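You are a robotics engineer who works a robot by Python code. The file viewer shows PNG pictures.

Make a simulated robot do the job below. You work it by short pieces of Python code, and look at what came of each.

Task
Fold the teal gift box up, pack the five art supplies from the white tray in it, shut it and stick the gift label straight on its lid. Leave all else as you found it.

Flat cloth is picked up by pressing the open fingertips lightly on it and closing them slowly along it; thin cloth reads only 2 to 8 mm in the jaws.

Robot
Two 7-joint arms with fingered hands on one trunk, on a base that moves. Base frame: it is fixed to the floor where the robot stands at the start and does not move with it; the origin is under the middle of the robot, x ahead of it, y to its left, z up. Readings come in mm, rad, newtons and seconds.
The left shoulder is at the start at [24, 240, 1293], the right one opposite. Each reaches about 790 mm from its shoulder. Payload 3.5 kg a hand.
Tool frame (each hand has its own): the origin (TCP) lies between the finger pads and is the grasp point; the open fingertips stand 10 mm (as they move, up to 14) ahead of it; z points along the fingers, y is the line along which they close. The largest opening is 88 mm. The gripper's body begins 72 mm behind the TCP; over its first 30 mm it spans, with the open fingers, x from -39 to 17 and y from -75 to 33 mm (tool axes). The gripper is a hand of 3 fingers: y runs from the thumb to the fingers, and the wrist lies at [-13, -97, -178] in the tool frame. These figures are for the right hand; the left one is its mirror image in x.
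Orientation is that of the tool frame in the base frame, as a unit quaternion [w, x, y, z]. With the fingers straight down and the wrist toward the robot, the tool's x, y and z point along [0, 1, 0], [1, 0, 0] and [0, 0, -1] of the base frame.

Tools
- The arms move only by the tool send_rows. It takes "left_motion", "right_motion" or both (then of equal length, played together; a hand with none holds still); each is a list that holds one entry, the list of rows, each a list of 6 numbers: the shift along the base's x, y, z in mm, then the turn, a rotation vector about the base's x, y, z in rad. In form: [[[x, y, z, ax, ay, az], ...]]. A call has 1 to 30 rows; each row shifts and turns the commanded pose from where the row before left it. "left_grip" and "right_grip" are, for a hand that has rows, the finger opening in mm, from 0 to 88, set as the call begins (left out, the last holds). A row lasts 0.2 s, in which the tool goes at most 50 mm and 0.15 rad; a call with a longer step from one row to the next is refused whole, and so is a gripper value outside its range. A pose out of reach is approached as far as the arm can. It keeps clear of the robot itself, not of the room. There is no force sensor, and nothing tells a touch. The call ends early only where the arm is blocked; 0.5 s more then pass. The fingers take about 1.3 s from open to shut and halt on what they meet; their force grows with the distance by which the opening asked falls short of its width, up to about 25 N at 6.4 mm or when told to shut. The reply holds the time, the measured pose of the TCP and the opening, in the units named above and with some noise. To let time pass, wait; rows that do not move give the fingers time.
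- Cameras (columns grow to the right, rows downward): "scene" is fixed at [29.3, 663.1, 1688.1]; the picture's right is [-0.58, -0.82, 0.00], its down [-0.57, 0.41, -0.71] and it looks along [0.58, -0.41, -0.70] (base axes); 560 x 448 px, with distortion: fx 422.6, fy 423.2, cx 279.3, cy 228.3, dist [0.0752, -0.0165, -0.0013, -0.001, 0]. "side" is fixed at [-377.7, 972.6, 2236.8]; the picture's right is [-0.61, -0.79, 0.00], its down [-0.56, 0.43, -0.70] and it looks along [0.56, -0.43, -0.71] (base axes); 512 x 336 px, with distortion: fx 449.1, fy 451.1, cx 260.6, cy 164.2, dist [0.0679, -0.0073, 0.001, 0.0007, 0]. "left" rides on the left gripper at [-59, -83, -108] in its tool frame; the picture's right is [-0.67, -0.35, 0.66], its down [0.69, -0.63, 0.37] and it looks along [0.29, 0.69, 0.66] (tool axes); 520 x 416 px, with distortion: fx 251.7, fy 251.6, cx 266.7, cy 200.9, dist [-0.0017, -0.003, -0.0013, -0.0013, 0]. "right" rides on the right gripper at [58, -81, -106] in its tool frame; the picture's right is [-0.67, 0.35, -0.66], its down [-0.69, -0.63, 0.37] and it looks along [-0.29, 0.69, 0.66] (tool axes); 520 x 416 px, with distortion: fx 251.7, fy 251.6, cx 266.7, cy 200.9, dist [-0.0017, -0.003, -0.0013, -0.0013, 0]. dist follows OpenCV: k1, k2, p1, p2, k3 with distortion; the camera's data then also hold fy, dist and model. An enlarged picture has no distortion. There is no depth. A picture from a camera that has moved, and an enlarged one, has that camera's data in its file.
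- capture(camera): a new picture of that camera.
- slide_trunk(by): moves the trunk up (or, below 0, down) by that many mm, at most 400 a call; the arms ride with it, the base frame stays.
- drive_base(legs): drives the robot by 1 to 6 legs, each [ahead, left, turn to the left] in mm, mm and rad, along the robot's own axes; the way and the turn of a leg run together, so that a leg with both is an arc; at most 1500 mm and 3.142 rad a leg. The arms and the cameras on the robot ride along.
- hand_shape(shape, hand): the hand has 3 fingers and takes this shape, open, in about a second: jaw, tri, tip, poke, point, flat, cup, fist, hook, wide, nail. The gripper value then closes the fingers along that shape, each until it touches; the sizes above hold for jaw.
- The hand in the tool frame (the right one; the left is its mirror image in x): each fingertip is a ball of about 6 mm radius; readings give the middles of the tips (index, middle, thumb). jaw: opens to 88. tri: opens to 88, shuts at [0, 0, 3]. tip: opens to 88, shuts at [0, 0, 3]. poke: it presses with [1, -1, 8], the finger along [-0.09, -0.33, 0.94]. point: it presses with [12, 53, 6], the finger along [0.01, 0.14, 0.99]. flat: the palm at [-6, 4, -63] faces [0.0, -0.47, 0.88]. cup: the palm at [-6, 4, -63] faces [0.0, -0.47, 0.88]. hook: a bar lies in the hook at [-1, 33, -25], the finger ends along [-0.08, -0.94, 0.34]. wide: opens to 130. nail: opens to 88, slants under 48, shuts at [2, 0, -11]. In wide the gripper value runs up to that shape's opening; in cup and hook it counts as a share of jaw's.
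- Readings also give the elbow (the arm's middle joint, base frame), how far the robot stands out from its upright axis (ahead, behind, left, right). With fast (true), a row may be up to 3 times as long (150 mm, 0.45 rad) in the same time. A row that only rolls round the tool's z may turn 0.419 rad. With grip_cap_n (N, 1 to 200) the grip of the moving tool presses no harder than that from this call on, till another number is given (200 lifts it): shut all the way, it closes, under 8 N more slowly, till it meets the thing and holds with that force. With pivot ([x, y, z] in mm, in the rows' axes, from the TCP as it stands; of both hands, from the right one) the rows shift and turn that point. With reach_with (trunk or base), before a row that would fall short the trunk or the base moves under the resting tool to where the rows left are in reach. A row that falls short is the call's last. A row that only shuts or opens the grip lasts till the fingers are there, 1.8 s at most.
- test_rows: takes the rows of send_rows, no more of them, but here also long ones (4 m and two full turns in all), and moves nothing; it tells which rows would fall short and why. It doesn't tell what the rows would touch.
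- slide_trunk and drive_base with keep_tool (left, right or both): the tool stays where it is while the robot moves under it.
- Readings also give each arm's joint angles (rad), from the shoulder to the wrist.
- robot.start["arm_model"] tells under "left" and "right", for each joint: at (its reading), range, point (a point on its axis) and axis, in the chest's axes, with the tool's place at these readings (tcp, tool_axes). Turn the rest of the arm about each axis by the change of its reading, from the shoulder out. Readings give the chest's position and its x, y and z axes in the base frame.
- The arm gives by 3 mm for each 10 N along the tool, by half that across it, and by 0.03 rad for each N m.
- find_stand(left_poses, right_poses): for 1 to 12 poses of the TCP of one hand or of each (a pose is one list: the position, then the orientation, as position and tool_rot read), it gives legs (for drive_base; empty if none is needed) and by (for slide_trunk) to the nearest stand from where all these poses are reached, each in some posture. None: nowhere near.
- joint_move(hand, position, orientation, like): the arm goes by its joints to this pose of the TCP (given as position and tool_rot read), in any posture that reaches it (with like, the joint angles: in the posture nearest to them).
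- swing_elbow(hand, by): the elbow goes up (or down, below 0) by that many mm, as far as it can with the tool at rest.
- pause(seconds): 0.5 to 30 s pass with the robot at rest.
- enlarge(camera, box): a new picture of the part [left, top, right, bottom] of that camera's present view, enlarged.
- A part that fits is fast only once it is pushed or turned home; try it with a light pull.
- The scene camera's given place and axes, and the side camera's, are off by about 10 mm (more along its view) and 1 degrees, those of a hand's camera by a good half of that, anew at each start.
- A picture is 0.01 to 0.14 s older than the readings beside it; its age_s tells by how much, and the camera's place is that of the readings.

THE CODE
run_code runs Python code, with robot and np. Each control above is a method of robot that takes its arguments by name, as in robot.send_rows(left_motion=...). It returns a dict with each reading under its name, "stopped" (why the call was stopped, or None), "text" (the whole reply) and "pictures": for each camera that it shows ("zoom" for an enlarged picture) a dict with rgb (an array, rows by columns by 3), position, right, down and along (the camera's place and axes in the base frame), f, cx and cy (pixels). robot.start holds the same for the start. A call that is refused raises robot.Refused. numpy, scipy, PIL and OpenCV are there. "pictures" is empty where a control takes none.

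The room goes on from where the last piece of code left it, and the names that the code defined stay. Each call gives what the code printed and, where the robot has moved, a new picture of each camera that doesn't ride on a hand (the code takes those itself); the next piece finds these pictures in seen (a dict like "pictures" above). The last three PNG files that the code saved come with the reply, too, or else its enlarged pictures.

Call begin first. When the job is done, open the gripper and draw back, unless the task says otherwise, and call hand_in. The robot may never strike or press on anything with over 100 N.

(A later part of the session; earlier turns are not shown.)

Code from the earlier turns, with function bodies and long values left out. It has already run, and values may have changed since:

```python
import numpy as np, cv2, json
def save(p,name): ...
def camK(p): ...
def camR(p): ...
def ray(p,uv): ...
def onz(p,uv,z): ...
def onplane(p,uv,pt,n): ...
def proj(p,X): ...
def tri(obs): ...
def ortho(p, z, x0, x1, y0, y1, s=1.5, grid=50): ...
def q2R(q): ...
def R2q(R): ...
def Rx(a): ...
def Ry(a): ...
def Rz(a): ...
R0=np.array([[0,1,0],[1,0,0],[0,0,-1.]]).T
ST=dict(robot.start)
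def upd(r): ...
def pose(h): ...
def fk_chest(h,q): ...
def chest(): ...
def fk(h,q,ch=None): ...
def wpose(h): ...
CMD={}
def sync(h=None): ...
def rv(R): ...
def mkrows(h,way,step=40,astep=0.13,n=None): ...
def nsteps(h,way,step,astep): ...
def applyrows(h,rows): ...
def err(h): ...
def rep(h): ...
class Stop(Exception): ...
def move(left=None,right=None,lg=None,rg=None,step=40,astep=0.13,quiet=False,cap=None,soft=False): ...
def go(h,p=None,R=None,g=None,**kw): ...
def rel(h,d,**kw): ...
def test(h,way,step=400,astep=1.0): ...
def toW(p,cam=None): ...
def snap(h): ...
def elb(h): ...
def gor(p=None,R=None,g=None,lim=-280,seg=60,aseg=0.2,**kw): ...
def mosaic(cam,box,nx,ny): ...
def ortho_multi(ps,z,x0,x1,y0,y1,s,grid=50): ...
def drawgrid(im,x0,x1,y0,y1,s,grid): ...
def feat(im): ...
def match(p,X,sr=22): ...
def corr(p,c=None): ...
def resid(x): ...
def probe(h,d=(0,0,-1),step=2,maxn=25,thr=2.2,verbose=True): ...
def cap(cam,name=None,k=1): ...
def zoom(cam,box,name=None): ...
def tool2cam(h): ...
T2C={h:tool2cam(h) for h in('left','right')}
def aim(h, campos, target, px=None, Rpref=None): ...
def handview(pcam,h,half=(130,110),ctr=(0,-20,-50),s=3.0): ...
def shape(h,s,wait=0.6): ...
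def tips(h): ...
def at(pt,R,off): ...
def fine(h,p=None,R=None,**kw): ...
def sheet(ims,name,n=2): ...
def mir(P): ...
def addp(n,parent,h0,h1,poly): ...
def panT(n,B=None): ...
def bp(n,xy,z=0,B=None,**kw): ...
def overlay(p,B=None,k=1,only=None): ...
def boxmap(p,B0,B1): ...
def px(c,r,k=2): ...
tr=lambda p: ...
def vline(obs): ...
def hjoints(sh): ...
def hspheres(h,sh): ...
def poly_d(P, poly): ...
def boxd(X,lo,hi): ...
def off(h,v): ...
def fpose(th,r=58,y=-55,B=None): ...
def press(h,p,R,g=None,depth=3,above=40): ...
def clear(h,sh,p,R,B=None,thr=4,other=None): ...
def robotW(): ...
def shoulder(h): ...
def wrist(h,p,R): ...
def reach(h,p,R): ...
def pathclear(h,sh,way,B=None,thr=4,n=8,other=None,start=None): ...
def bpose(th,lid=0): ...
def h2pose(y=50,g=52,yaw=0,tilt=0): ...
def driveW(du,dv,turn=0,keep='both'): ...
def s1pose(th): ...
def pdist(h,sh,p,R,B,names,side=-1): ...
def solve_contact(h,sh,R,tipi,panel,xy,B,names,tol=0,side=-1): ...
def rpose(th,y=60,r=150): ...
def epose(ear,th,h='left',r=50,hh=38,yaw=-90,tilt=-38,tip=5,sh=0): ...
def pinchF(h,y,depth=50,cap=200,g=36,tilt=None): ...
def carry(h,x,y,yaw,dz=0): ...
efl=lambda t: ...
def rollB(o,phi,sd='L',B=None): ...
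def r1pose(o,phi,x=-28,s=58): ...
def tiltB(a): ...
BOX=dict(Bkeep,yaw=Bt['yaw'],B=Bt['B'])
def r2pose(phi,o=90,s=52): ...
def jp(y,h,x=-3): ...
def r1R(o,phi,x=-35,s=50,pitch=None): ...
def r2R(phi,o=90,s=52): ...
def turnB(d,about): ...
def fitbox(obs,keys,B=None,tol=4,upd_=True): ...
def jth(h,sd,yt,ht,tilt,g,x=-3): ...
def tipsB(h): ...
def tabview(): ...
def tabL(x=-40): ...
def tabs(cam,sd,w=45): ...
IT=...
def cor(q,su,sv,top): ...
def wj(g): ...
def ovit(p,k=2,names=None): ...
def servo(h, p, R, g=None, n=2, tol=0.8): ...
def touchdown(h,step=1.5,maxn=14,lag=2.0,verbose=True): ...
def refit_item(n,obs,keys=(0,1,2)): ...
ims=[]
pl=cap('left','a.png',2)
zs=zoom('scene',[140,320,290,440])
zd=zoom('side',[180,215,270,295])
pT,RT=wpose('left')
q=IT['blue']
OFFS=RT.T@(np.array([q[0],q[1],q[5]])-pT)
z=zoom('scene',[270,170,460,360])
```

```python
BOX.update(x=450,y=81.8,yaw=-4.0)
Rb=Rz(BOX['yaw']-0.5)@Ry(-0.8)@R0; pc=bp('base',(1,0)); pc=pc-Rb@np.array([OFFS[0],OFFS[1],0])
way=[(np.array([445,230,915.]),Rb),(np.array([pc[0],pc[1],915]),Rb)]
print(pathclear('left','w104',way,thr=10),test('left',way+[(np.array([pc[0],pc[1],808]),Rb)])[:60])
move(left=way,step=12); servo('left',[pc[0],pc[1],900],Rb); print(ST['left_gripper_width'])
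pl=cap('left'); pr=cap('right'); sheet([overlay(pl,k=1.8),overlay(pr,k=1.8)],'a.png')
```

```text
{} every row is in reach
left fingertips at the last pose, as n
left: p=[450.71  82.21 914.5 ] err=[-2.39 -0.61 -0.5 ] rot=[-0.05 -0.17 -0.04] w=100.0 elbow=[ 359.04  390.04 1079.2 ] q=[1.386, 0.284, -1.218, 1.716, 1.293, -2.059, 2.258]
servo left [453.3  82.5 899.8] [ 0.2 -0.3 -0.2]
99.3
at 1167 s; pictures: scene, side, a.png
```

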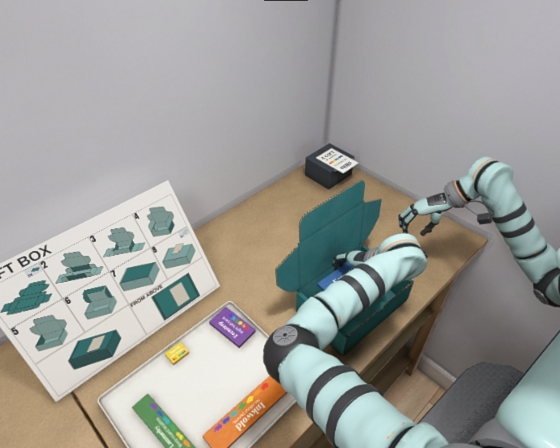

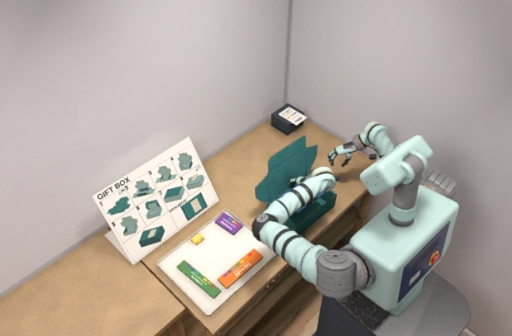

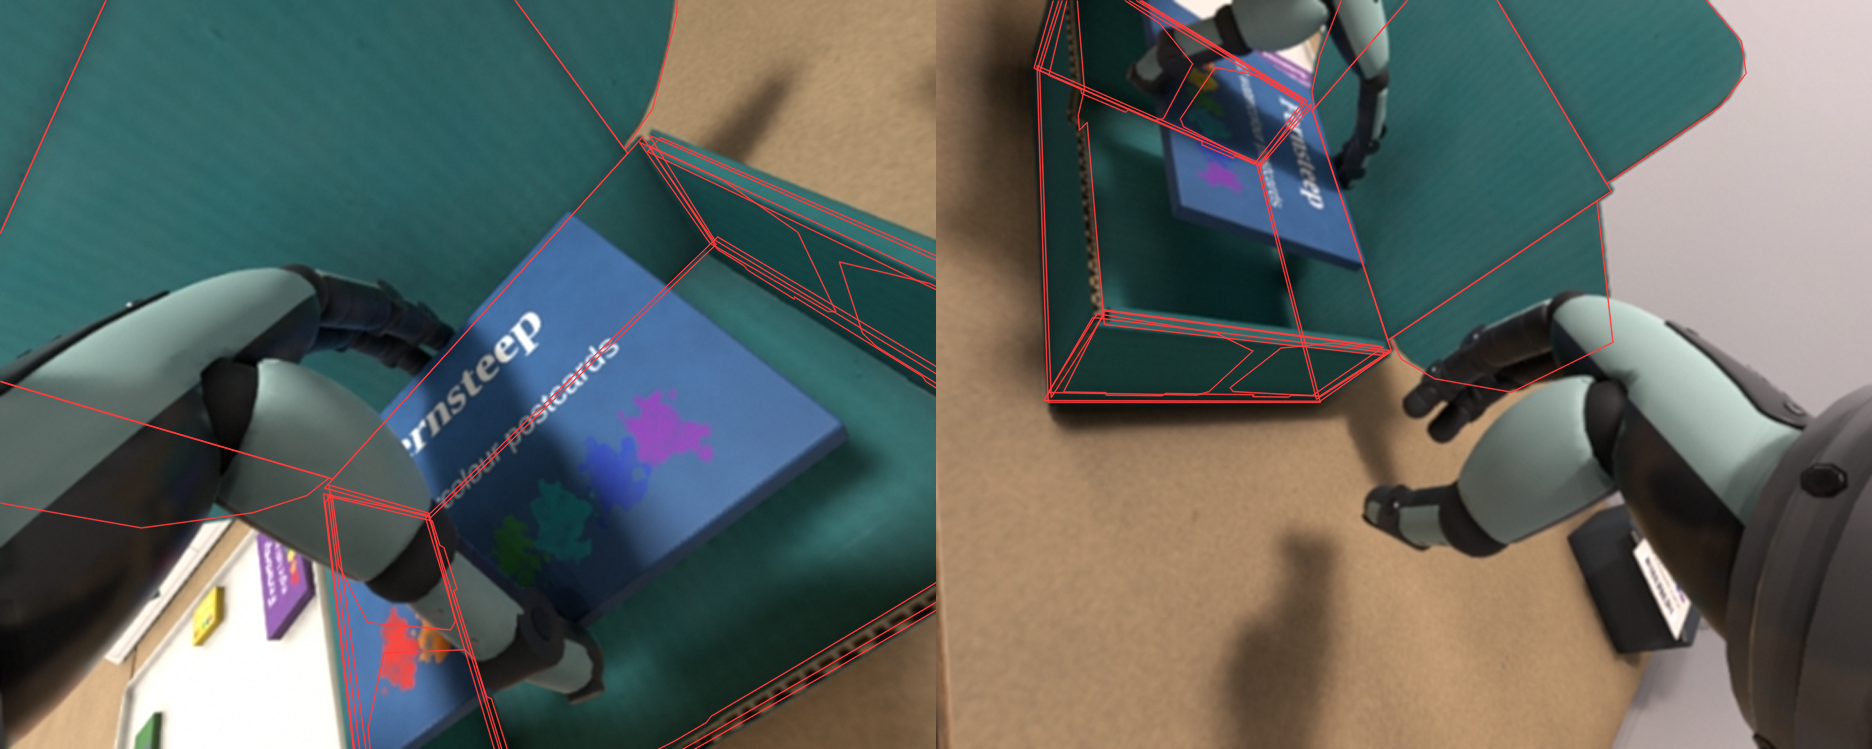

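```python
rel('left',[0,0,-70],step=10,quiet=True); servo('left',[pc[0],pc[1],818],Rb,n=1); print(ST['left_gripper_width'],tipsB('left').tolist())
rel('left',[0,0,-7.5],step=2); print(ST['left_gripper_width'],tipsB('left').tolist())
go('left',g=111,quiet=True); upd(robot.pause(seconds=0.6)); print(ST['left_gripper_width'],tipsB('left').tolist())
rel('left',[0,0,30],step=6,quiet=True); rel('left',[-5,0,80],step=20)
pl=cap('left'); pr=cap('right'); sheet([overlay(pl,k=1.8),overlay(pr,k=1.8)],'a.png')
```

```text
servo left [452.5  83.  817.6] [-0.6  0.2 -0.4]
99.9 [[57.2, -4.7, 16.3], [56.8, 9.5, 13.3], [-57.0, 2.1, 17.6]]
left: p=[453.18  81.21 810.  ] err=[-2.32 -3.03  1.1 ] rot=[-0.02 -0.58 -0.2 ] w=99.8 elbow=[ 341.66  389.65 1029.9 ] q=[1.241, 0.222, -1.372, 1.545, 0.983, -1.778, 2.161]
99.8 [[57.1, -5.4, 9.6], [57.7, 7.6, 6.1], [-56.2, 0.5, 9.6]]
112.3 [[62.8, -6.2, 11.4], [65.1, 8.7, 10.3], [-58.9, 1.8, 9.4]]
left: p=[447.84  83.27 917.7 ] err=[-2.67 -0.97 -1.2 ] rot=[ 0.02 -0.26 -0.2 ] w=112.4 elbow=[ 359.97  390.8  1078.4 ] q=[1.384, 0.283, -1.21, 1.726, 1.304, -2.08, 2.269]
at 1177 s; pictures: scene, side, a.png
```

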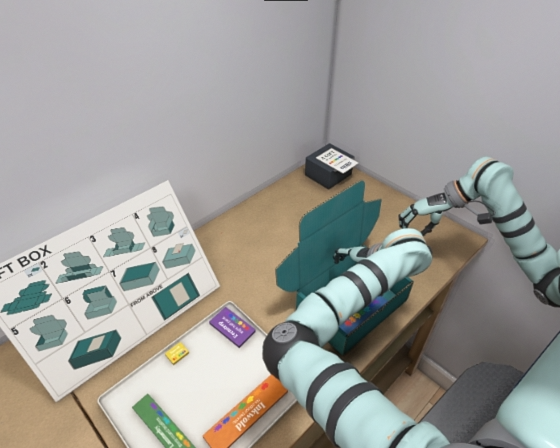

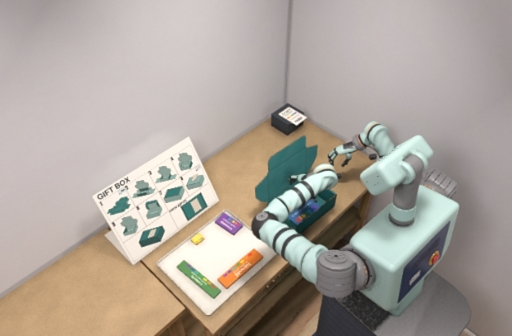

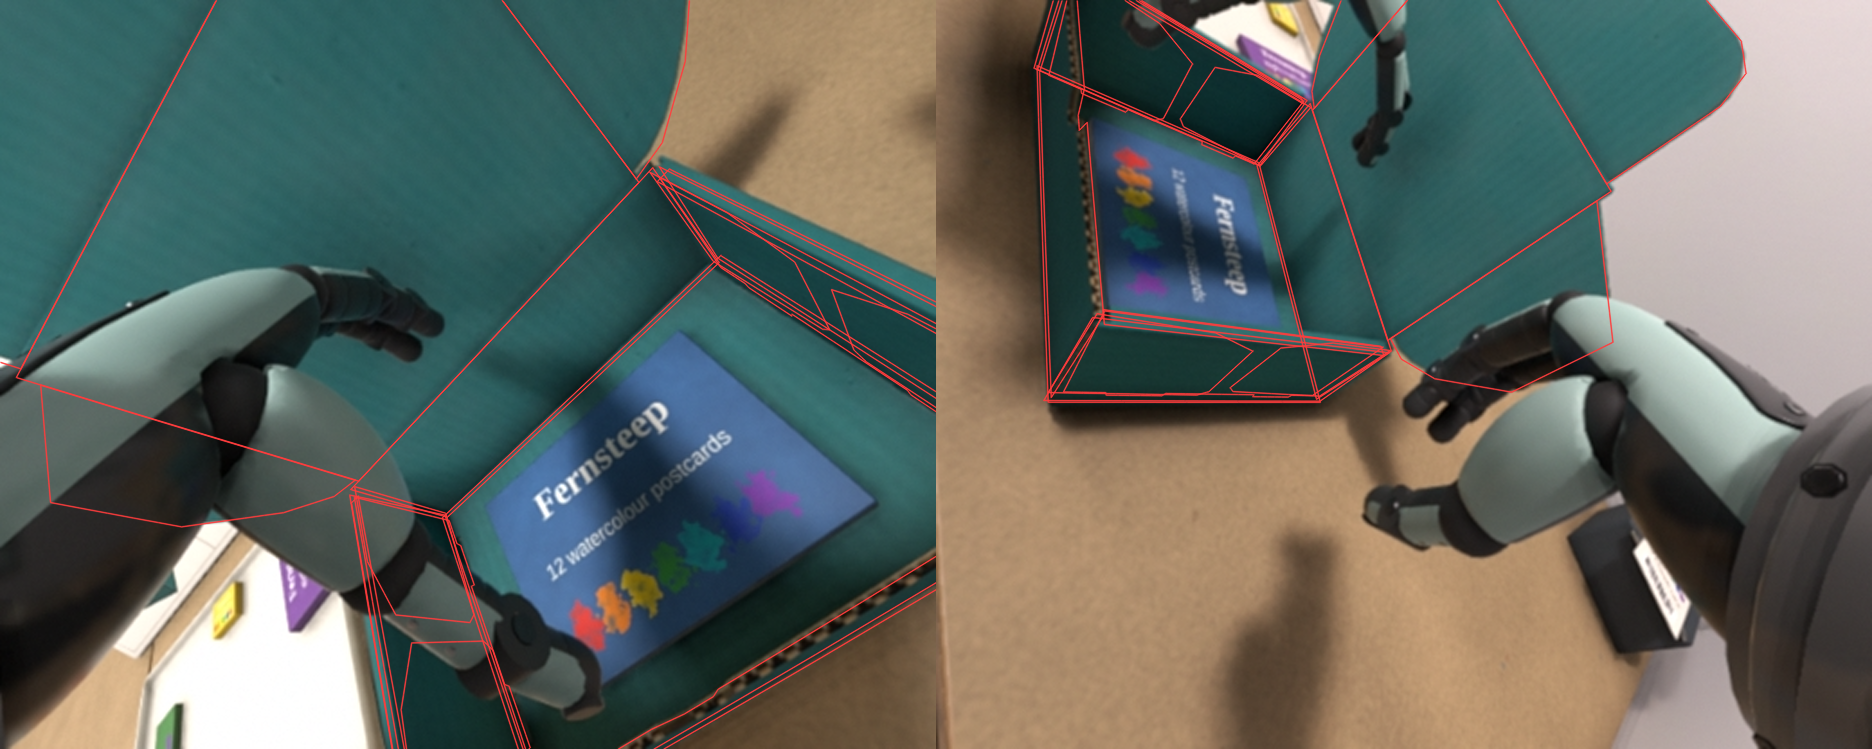

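```python
refit_item('blue',[(pl,1,-1,1,px(681,331,1.8)),(pl,-1,-1,1,px(873,501,1.8)),(pl,1,1,1,px(485,501,1.8))],keys=(0,1,2,5))
def inB(p): T=panT('base'); return ((np.array(p)-T[:3,3])@T[:3,:3]).round(1)
print(inB([*IT['blue'][:2],812]))
shape('left','jaw')
def hover(n,yaw_off,g,z=840,d=(0,0)):
    q=IT[n]; R=Rz(q[2]+yaw_off)@R0; p=np.array([q[0]+d[0],q[1]+d[1],z]); servo('left',p,R,g=g); return R
q=IT['orange']
move(left=[(np.array([445,250,920.]),Rb),(np.array([q[0],q[1],900.]),Rz(q[2])@R0)],lg=62)
Rg=hover('orange',0,62,d=(2,-1)); pl=cap('left'); save(ovit(pl,2,['orange','green','purple','yellow']),'a.png')
```

```text
blue [452.9  81.4  -4.8 103.3 146.  812.6 806. ] res [-0.3 -1.1 -0.2  0.5  0.8  0.4]
[ 2.9 -0.2  9. ]
left: p=[426.39 437.48 899.5 ] err=[-5.96 -1.23 -0.5 ] rot=[-0.32  0.03 -0.42] w=61.0 elbow=[ 197.23  699.96 1142.8 ] q=[0.84, 1.471, -0.981, 2.382, 1.068, -1.365, 1.749]
servo left [434.4 437.5 839.2] [ 0.  -0.2 -0.8]
at 1185 s; pictures: scene, side, a.png
```

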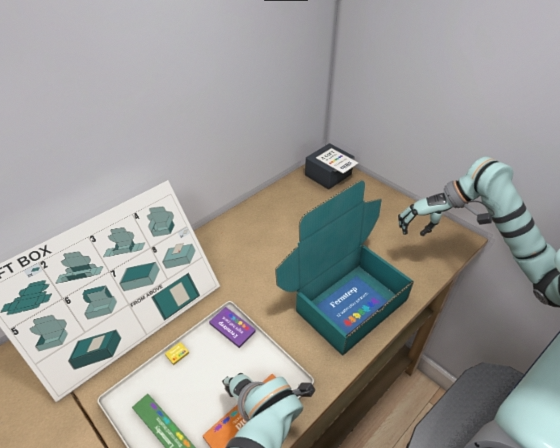

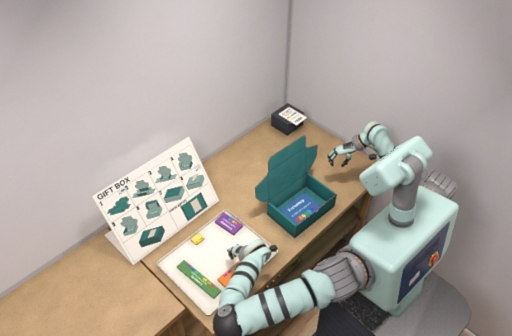

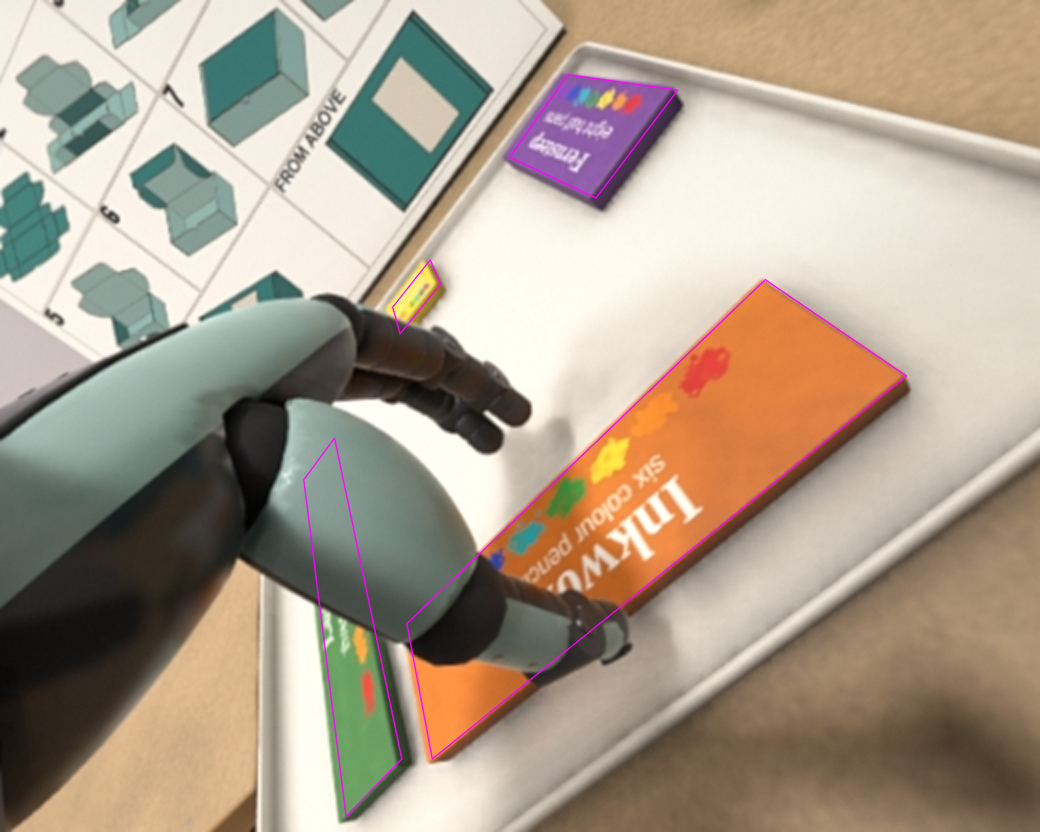

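```python
def grab(ztip=810.3,capn=7,lift=25):
    t=tips('left'); dz=ztip-t[:,2].mean()
    rel('left',[0,0,dz+4],step=6,quiet=True); upd(robot.pause(seconds=0.5))
    dz=ztip-tips('left')[:,2].mean(); rel('left',[0,0,dz],step=2,quiet=True); upd(robot.pause(seconds=0.5)); print('down',tips('left').round(1).tolist())
    go('left',g=0,cap=capn,quiet=True); upd(robot.pause(seconds=1.2)); print('shut',ST['left_gripper_width'],tips('left').round(1).tolist())
    pa=cap('left')
    rel('left',[0,0,8],step=2,quiet=True); rel('left',[0,0,lift-8],step=4,quiet=True); upd(robot.pause(seconds=0.5)); print('up',ST['left_gripper_width'],tips('left').round(1).tolist())
    pb=cap('left'); sheet([cv2.resize(i['rgb'],None,fx=1.8,fy=1.8,interpolation=cv2.INTER_CUBIC) for i in(pa,pb)],'a.png'); return pa,pb
pa,pl=grab()
```

```text
down [[472.3, 430.7, 812.3], [471.9, 445.6, 812.7], [398.9, 438.6, 812.6]]
shut 45.0 [[463.7, 431.8, 811.5], [463.3, 445.2, 812.2], [405.2, 437.7, 812.7]]
up 45.0 [[462.4, 432.6, 833.0], [464.1, 445.8, 834.5], [404.7, 438.2, 835.3]]
at 1194 s; pictures: scene, side, a.png
```

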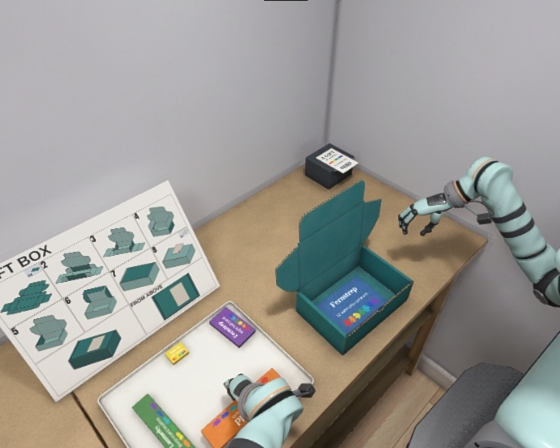

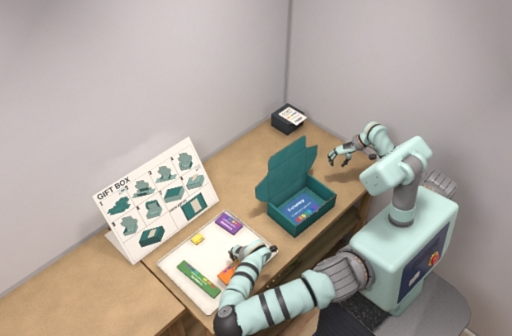

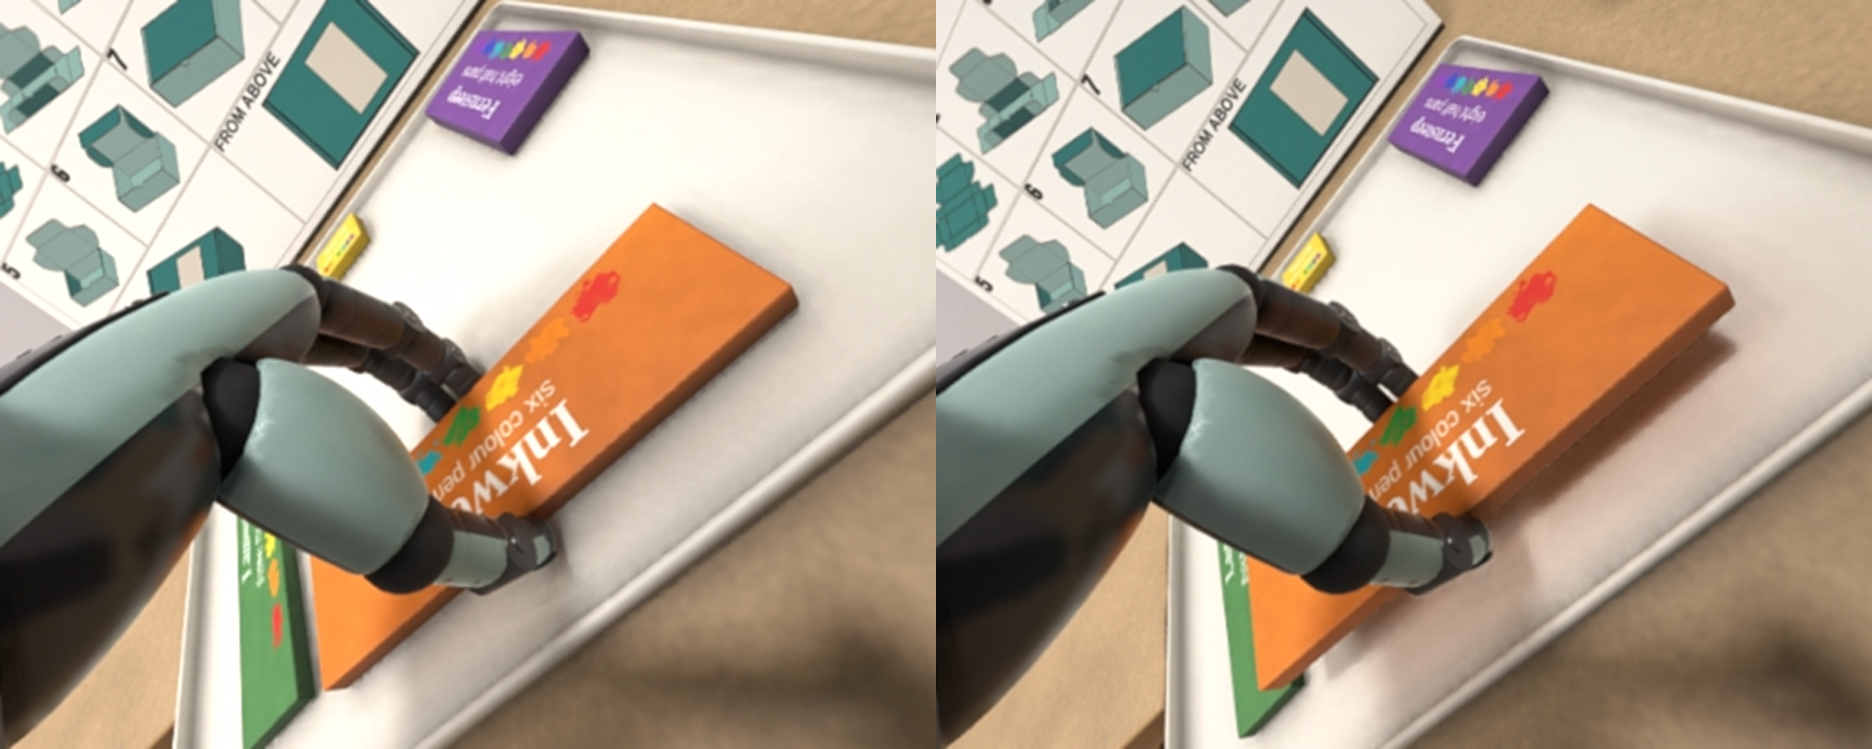

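```python
IT['orange'][5]=814
refit_item('orange',[(pa,1,-1,1,px(654,203,1.8)),(pa,-1,-1,1,px(793,286,1.8)),(pa,-1,1,1,px(326,688,1.8))],keys=(0,1,2,5))
def inhand(n,pic):
    # item pose in the tool frame at the time of picture pic (tool pose from the camera pose)
    c,M=T2C['left']; Rc=camR(pic); R=Rc.T@M; p=np.array(pic['position'])-R@c
    q=IT[n]; return R.T@(np.array([q[0],q[1],q[5]])-p), q[2]-np.degrees(rv(R@R0.T))[2], p
OFFS,dyaw,pT=inhand('orange',pa); print(OFFS,dyaw,pT)
def place(x,y,yaw,OFFS,dyaw,ztip,gopen,sh):
    R=Rz(BOX['yaw']+yaw-dyaw)@R0; pc=bp('base',(x,y))-R@np.array([OFFS[0],OFFS[1],0])
    way=[(np.array([min(CMD['left'][0][0],445),300,920.]),R),(np.array([445,pc[1]+30,920]),R),(np.array([pc[0],pc[1],915]),R)]
    print('clear',pathclear('left',sh,way+[(np.array([pc[0],pc[1],ztip+3]),R)],thr=4))
    rel('left',[0,0,920-CMD['left'][0][2]],step=12,quiet=True)
    move(left=way,step=16,astep=0.08,quiet=True); servo('left',[pc[0],pc[1],893],R,n=1)
    print(ST['left_gripper_width']); return pc,R
def setdown(pc,R,ztip,gopen):
    rel('left',[0,0,ztip+14-wpose('left')[0][2]],step=10,quiet=True); servo('left',[pc[0],pc[1],ztip+11],R,n=2)
    rel('left',[0,0,ztip-tips('left')[:,2].mean()],step=2,quiet=True); upd(robot.pause(seconds=0.5)); print('set',ST['left_gripper_width'],tipsB('left').tolist())
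    go('left',g=gopen,quiet=True); upd(robot.pause(seconds=0.6)); rel('left',[0,0,20],step=5,quiet=True)
pc,R=place(19,0,0,OFFS,dyaw,821,54,54)
pl=cap('left'); pr=cap('right'); sheet([overlay(pl,k=1.8),overlay(pr,k=1.8)],'a.png')
```

```text
orange [433.8 438.4  -1.2  48.6 180.5 813.  809.4] res [ 0.4 -0.3 -0.4  0.1  0.   0.2]
[ 1.1  -1.14 -0.88] 0.4055046807752609 [434.94 437.24 812.17]
clear {}
servo left [469.8  79.5 891.8] [-0.2  0.2 -1.2]
44.9
at 1204 s; pictures: scene, side, a.png
```

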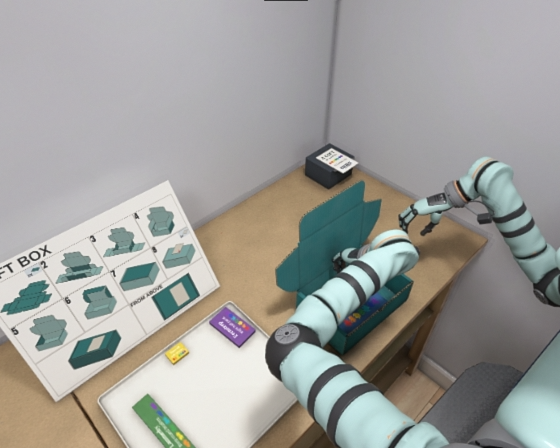

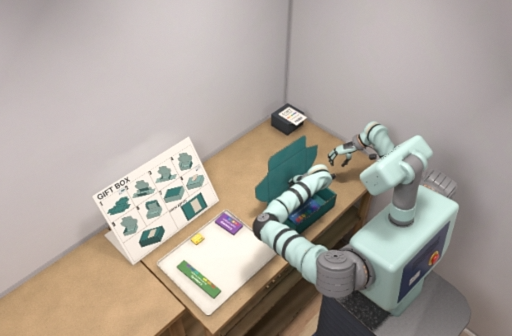

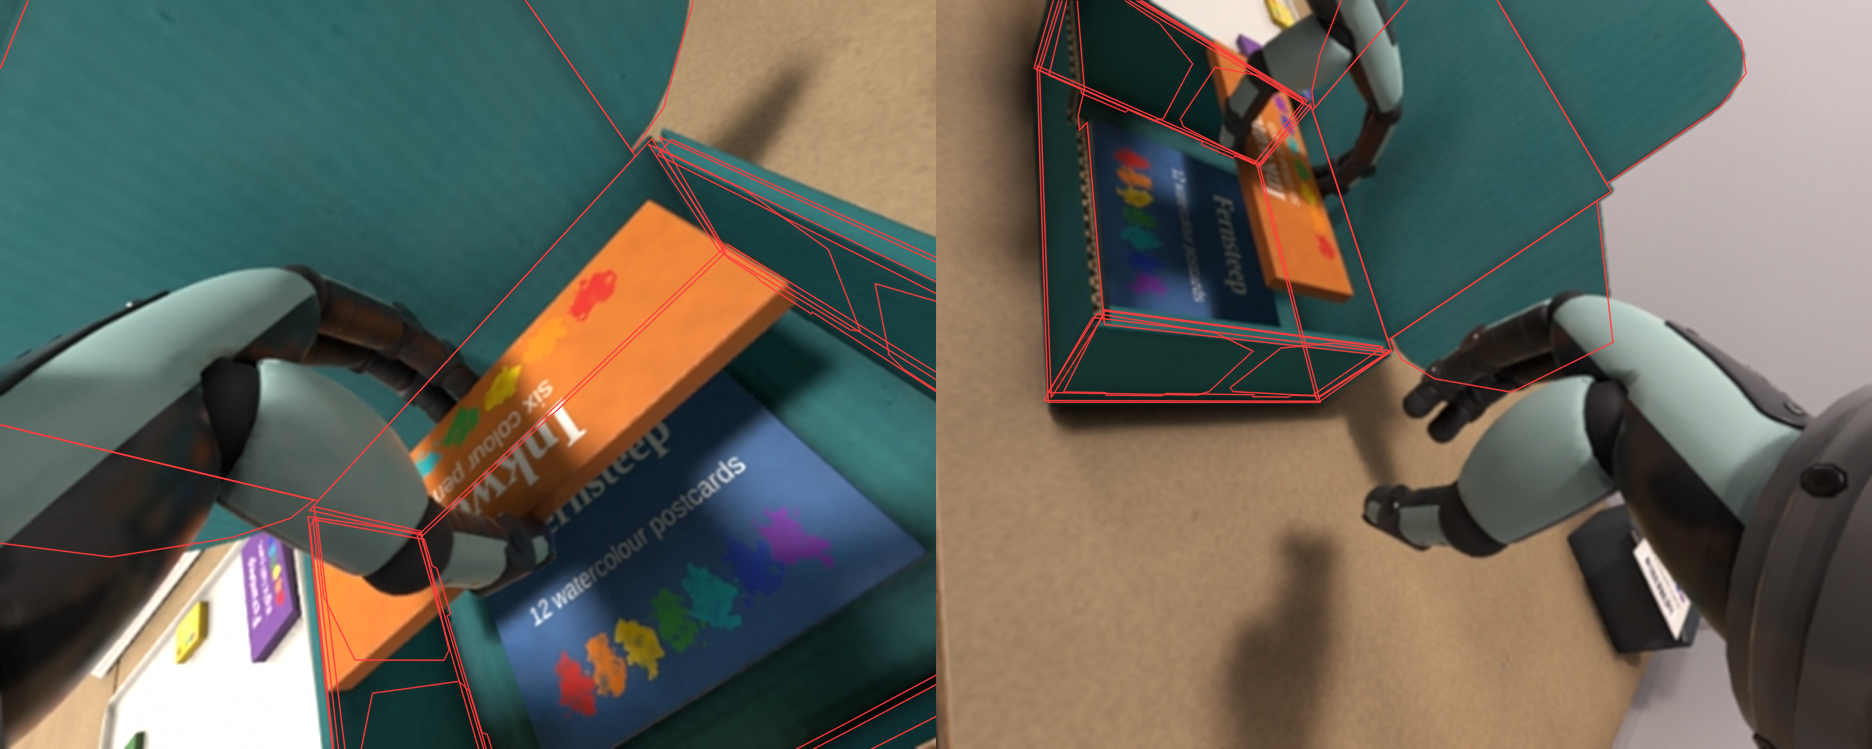

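```python
setdown(pc,R,821.5,55)
Rb=Rz(BOX['yaw'])@R0
go('left',bp('base',(-10,-1))+[0,0,45],Rb,quiet=True); go('left',g=10,cap=200,quiet=True); upd(robot.pause(seconds=0.6))
servo('left',bp('base',(-33,-2))+[0,0,36],Rb,n=1); rel('left',[0,0,823-tips('left')[:,2].mean()],step=4,quiet=True); upd(robot.pause(seconds=0.5)); print(tipsB('left').tolist())
ex=Rz(BOX['yaw'])@np.array([1,0,0.])
rel('left',ex*27,step=4,quiet=True); print(tipsB('left').tolist())
rel('left',-ex*12,step=6,quiet=True); rel('left',[0,0,95],step=20)
pl=cap('left'); pr=cap('right'); sheet([overlay(pl,k=1.8),overlay(pr,k=1.8)],'a.png')
```

```text
servo left [469.8  79.1 832.8] [-0.3 -0.2  0.3]
set 44.9 [[45.9, -6.3, 18.5], [46.6, 6.4, 18.1], [-12.7, -2.6, 19.0]]
servo left [417.6  81.5 837.6] [ 0.6 -0.6 -1.4]
[[-20.2, -8.7, 19.8], [-19.5, 5.2, 20.0], [-42.1, -3.8, 22.1]]
[[6.4, -9.1, 20.1], [6.1, 6.1, 21.4], [-15.4, -4.3, 22.4]]
left: p=[431.83  80.64 920.  ] err=[-4.35 -0.17 -1.97] rot=[-0.14  0.18 -0.38] w=10.5 elbow=[ 357.97  387.17 1075.1 ] q=[1.381, 0.269, -1.206, 1.752, 1.351, -2.133, 2.323]
at 1224 s; pictures: scene, side, a.png
```

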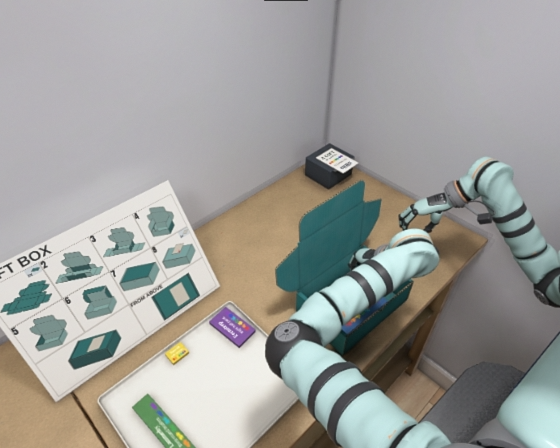

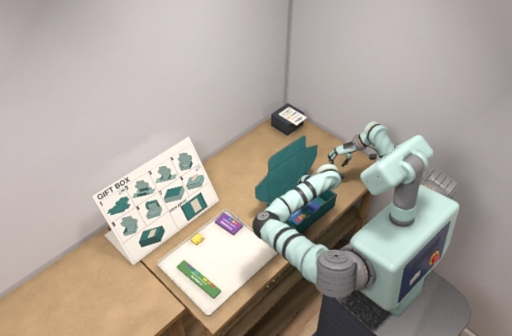

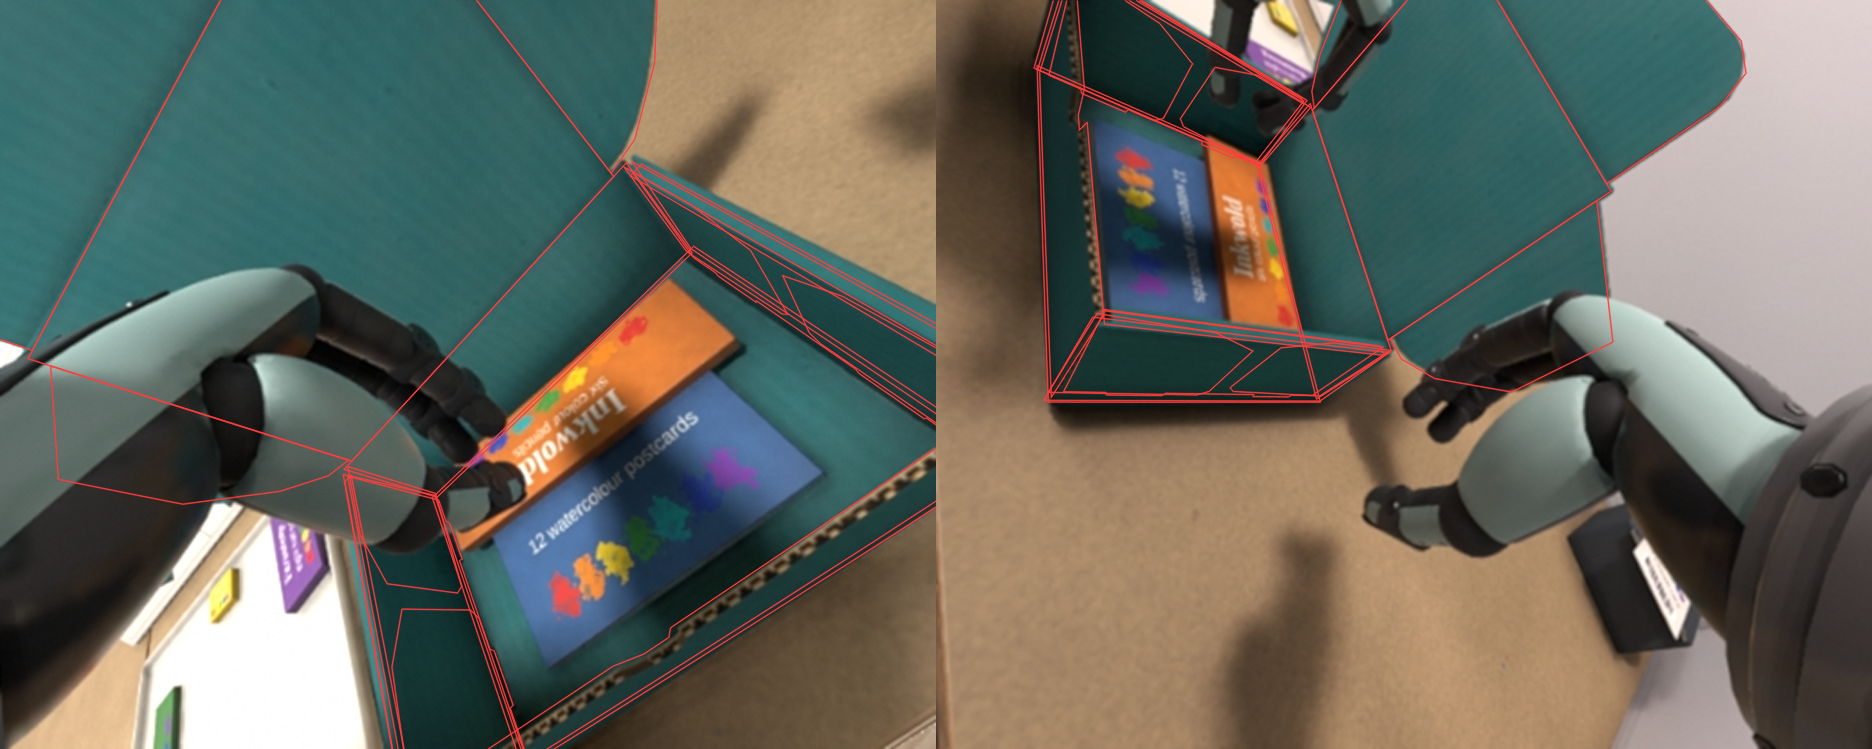

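```python
IT['orange'][5]=822
refit_item('orange',[(pl,1,-1,1,px(673,279,1.8)),(pl,-1,-1,1,px(739,343,1.8)),(pl,-1,1,1,px(461,547,1.8))],keys=(0,1,2)); print(inB([*IT['orange'][:2],822]))
q=IT['green']; Rg=Rz(q[2]-90)@R0
way=[(np.array([440,260,925.]),Rz(-15)@R0),(np.array([480,480,920.]),Rz(-60)@R0),(np.array([q[0],q[1],870.]),Rg)]
print(test('left',way+[(np.array([q[0],q[1],813.]),Rg)])[:200])
move(left=way,lg=52)
Rg=hover('green',-90,52,d=(-1,0)); pl=cap('left'); save(ovit(pl,2,['green','purple','yellow']),'a.png')
```

```text
orange [487.6  78.6  -8.7  48.6 180.5 822.  809.4] res [ 0.5  0.6 -0.4 -0.5  0.   0. ]
[37.7 -0.6 19. ]
every row is in reach
left fingertips at the last pose, as now bent (base frame): [[409.0, 631.0, 809.0], [423.0, 634.0, 810.0], [409.0, 653.0, 811.0]]
left: p=[505.03 573.46 870.1 ] err=[-5.61  1.69  0.1 ] rot=[-0.12 -0.11 -0.29] w=50.6 elbow=[ 224.87  676.96 1096.7 ] q=[0.808, 1.253, -0.749, 1.204, 2.546, -1.583, -1.044]
servo left [510.1 570.6 837.4] [ 0.5 -1.1 -2.6]
at 1232 s; pictures: scene, side, a.png
```

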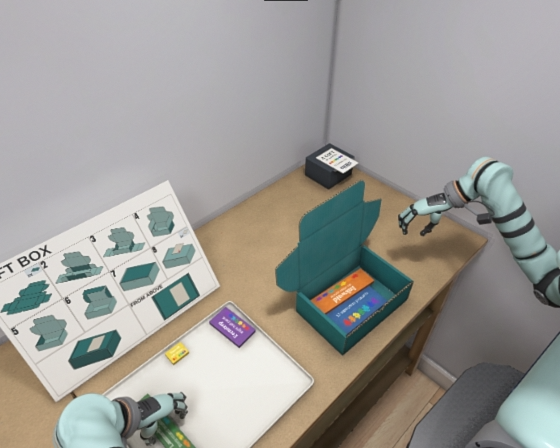

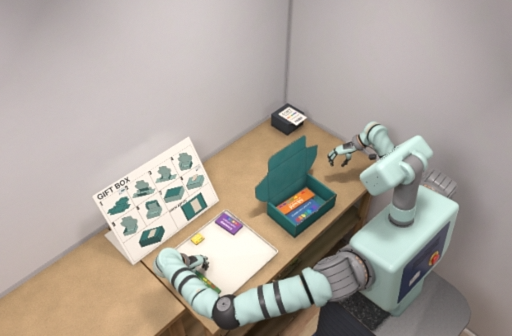

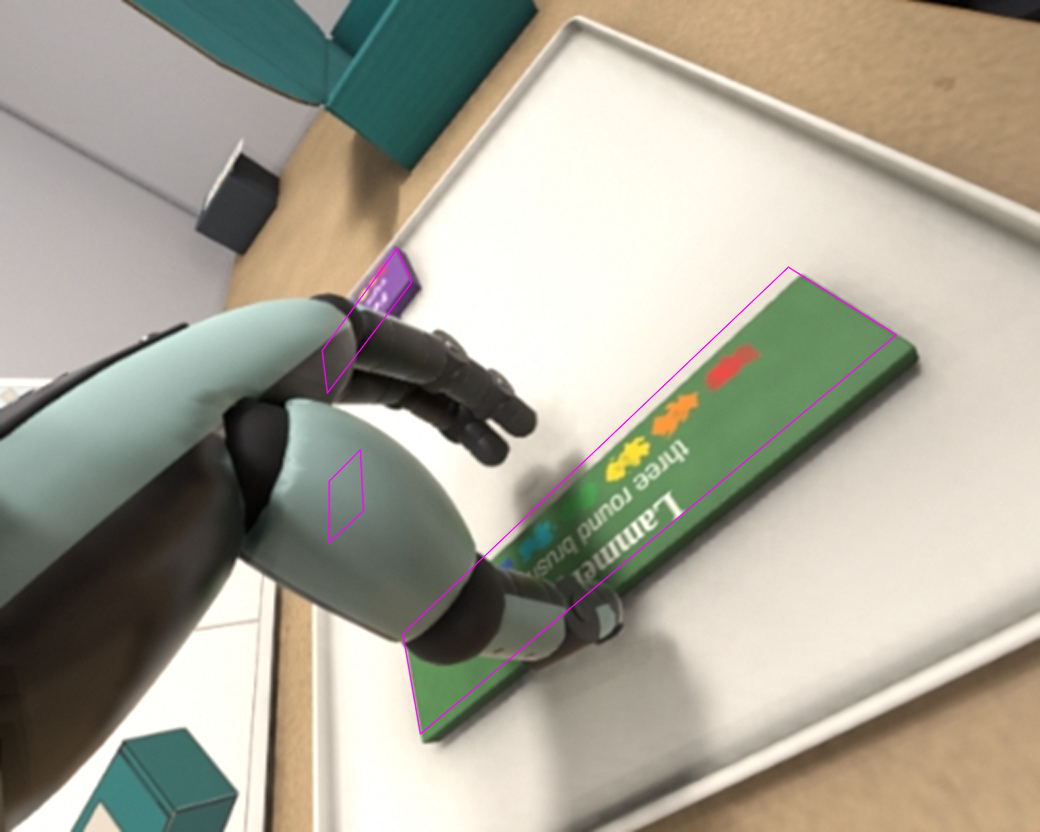

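```python
refit_item('green',[(pl,-1,-1,1,px(801,276)),(pl,-1,1,1,px(914,346)),(pl,1,1,1,px(423,740)),(pl,1,-1,1,px(405,642))],keys=(0,1,2,3,4))
Rg=hover('green',-90,52,z=832,d=(-1,0))
pa,pl=grab(ztip=811)
```

```text
green [509.9 576.    3.5 187.4  35.7 812.3 803. ] res [ 0.8 -0.4 -0.7  0.2 -0.1  0.7  0.3 -0.6]
servo left [509.3 577.  834. ] [0.4 1.  2. ]
down [[505.6, 542.1, 810.6], [520.8, 543.8, 809.9], [507.1, 607.5, 810.1]]
shut 32.8 [[506.2, 551.9, 810.0], [519.6, 552.0, 811.2], [508.0, 598.4, 810.0]]
up 32.9 [[504.8, 552.0, 836.3], [518.2, 552.1, 837.6], [506.6, 598.5, 836.3]]
at 1243 s; pictures: scene, side, a.png
```

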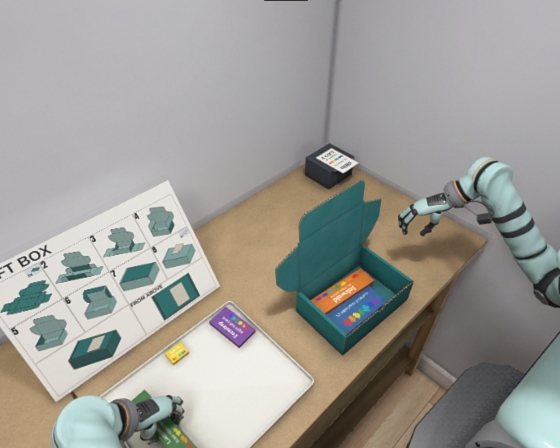

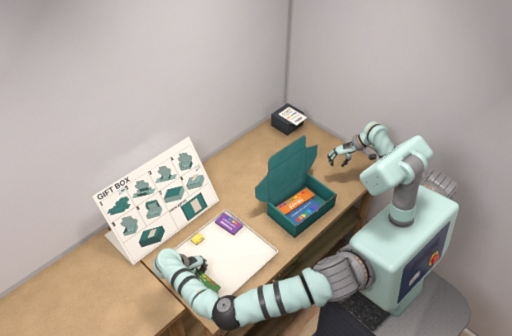

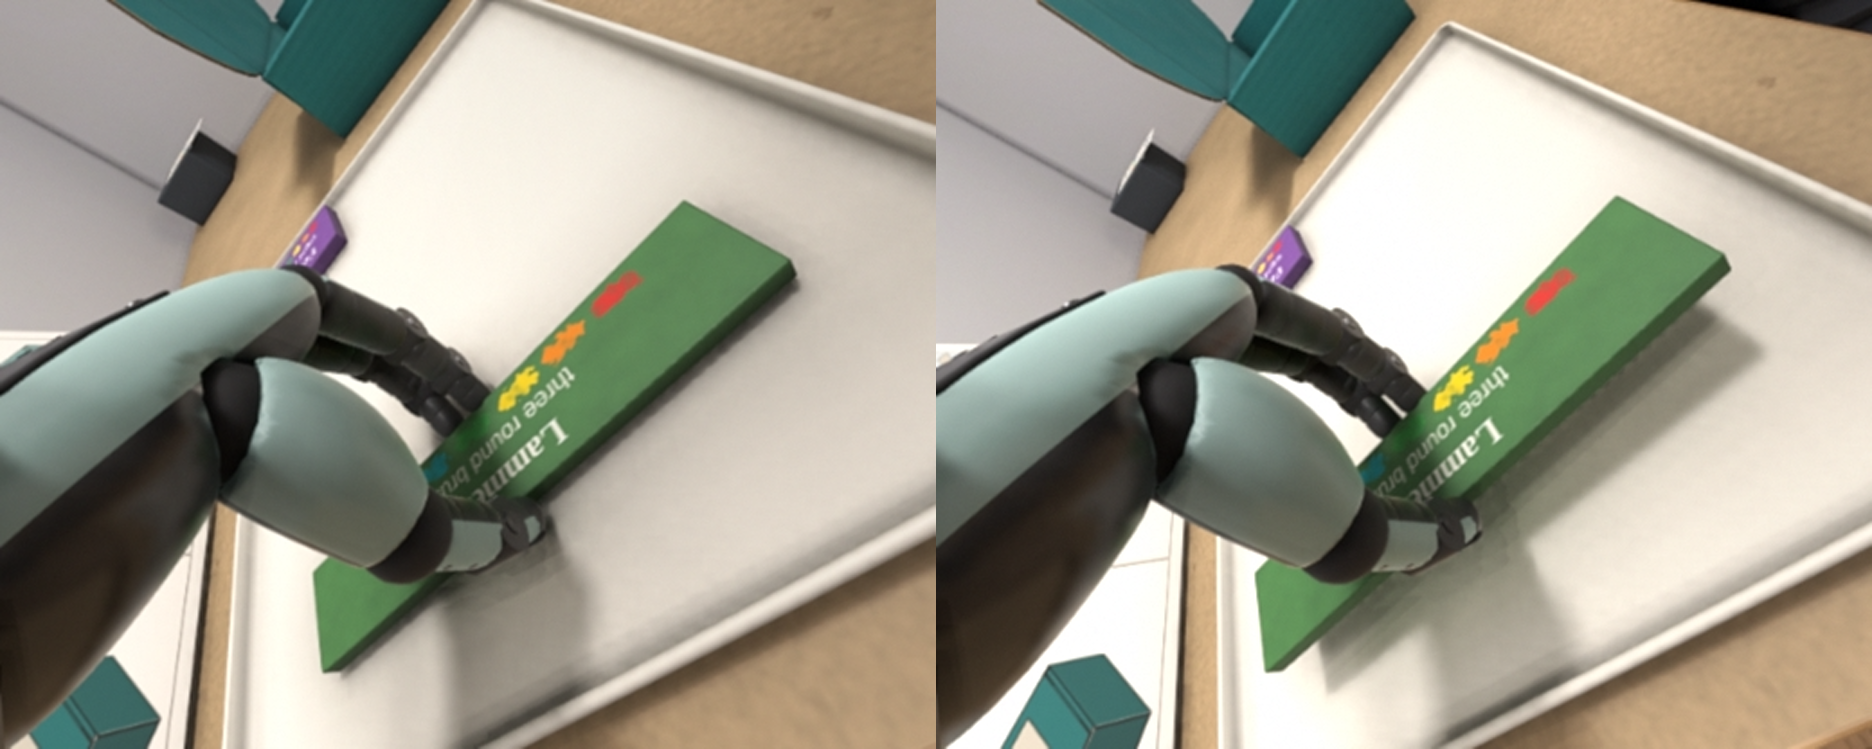

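```python
IT['green'][5]=838
refit_item('green',[(pl,-1,-1,1,px(1617-936,195,1.8)),(pl,-1,1,1,px(1725-936,253,1.8)),(pl,1,1,1,px(1266-936,671,1.8)),(pl,1,-1,1,px(1256-936,574,1.8))],keys=(0,1,2,5))
OFFS,dyaw,pT=inhand('green',pl); print(OFFS,dyaw,pT)
rel('left',[0,0,80],step=12,quiet=True); go('left',[470,450,920],Rz(-10)@R0,step=14,astep=0.07,quiet=True)
pc,R=place(-28,0,90,OFFS,dyaw,820,42,42)
pl=cap('left'); pr=cap('right'); sheet([overlay(pl,k=1.8),overlay(pr,k=1.8)],'a.png')
```

```text
green [506.3 576.1   4.9 187.4  35.7 836.6 803. ] res [ 1.3  1.  -0.7 -0.8  0.2 -0.  -0.8  0. ]
[-1.64 -0.63  1.67] 91.45378202451303 [508.01 575.53 838.22]
clear {'thMeta-F': 3.1}
servo left [422.2  86.5 892.9] [-0.6  1.2 -0.1]
32.9
at 1258 s; pictures: scene, side, a.png
```

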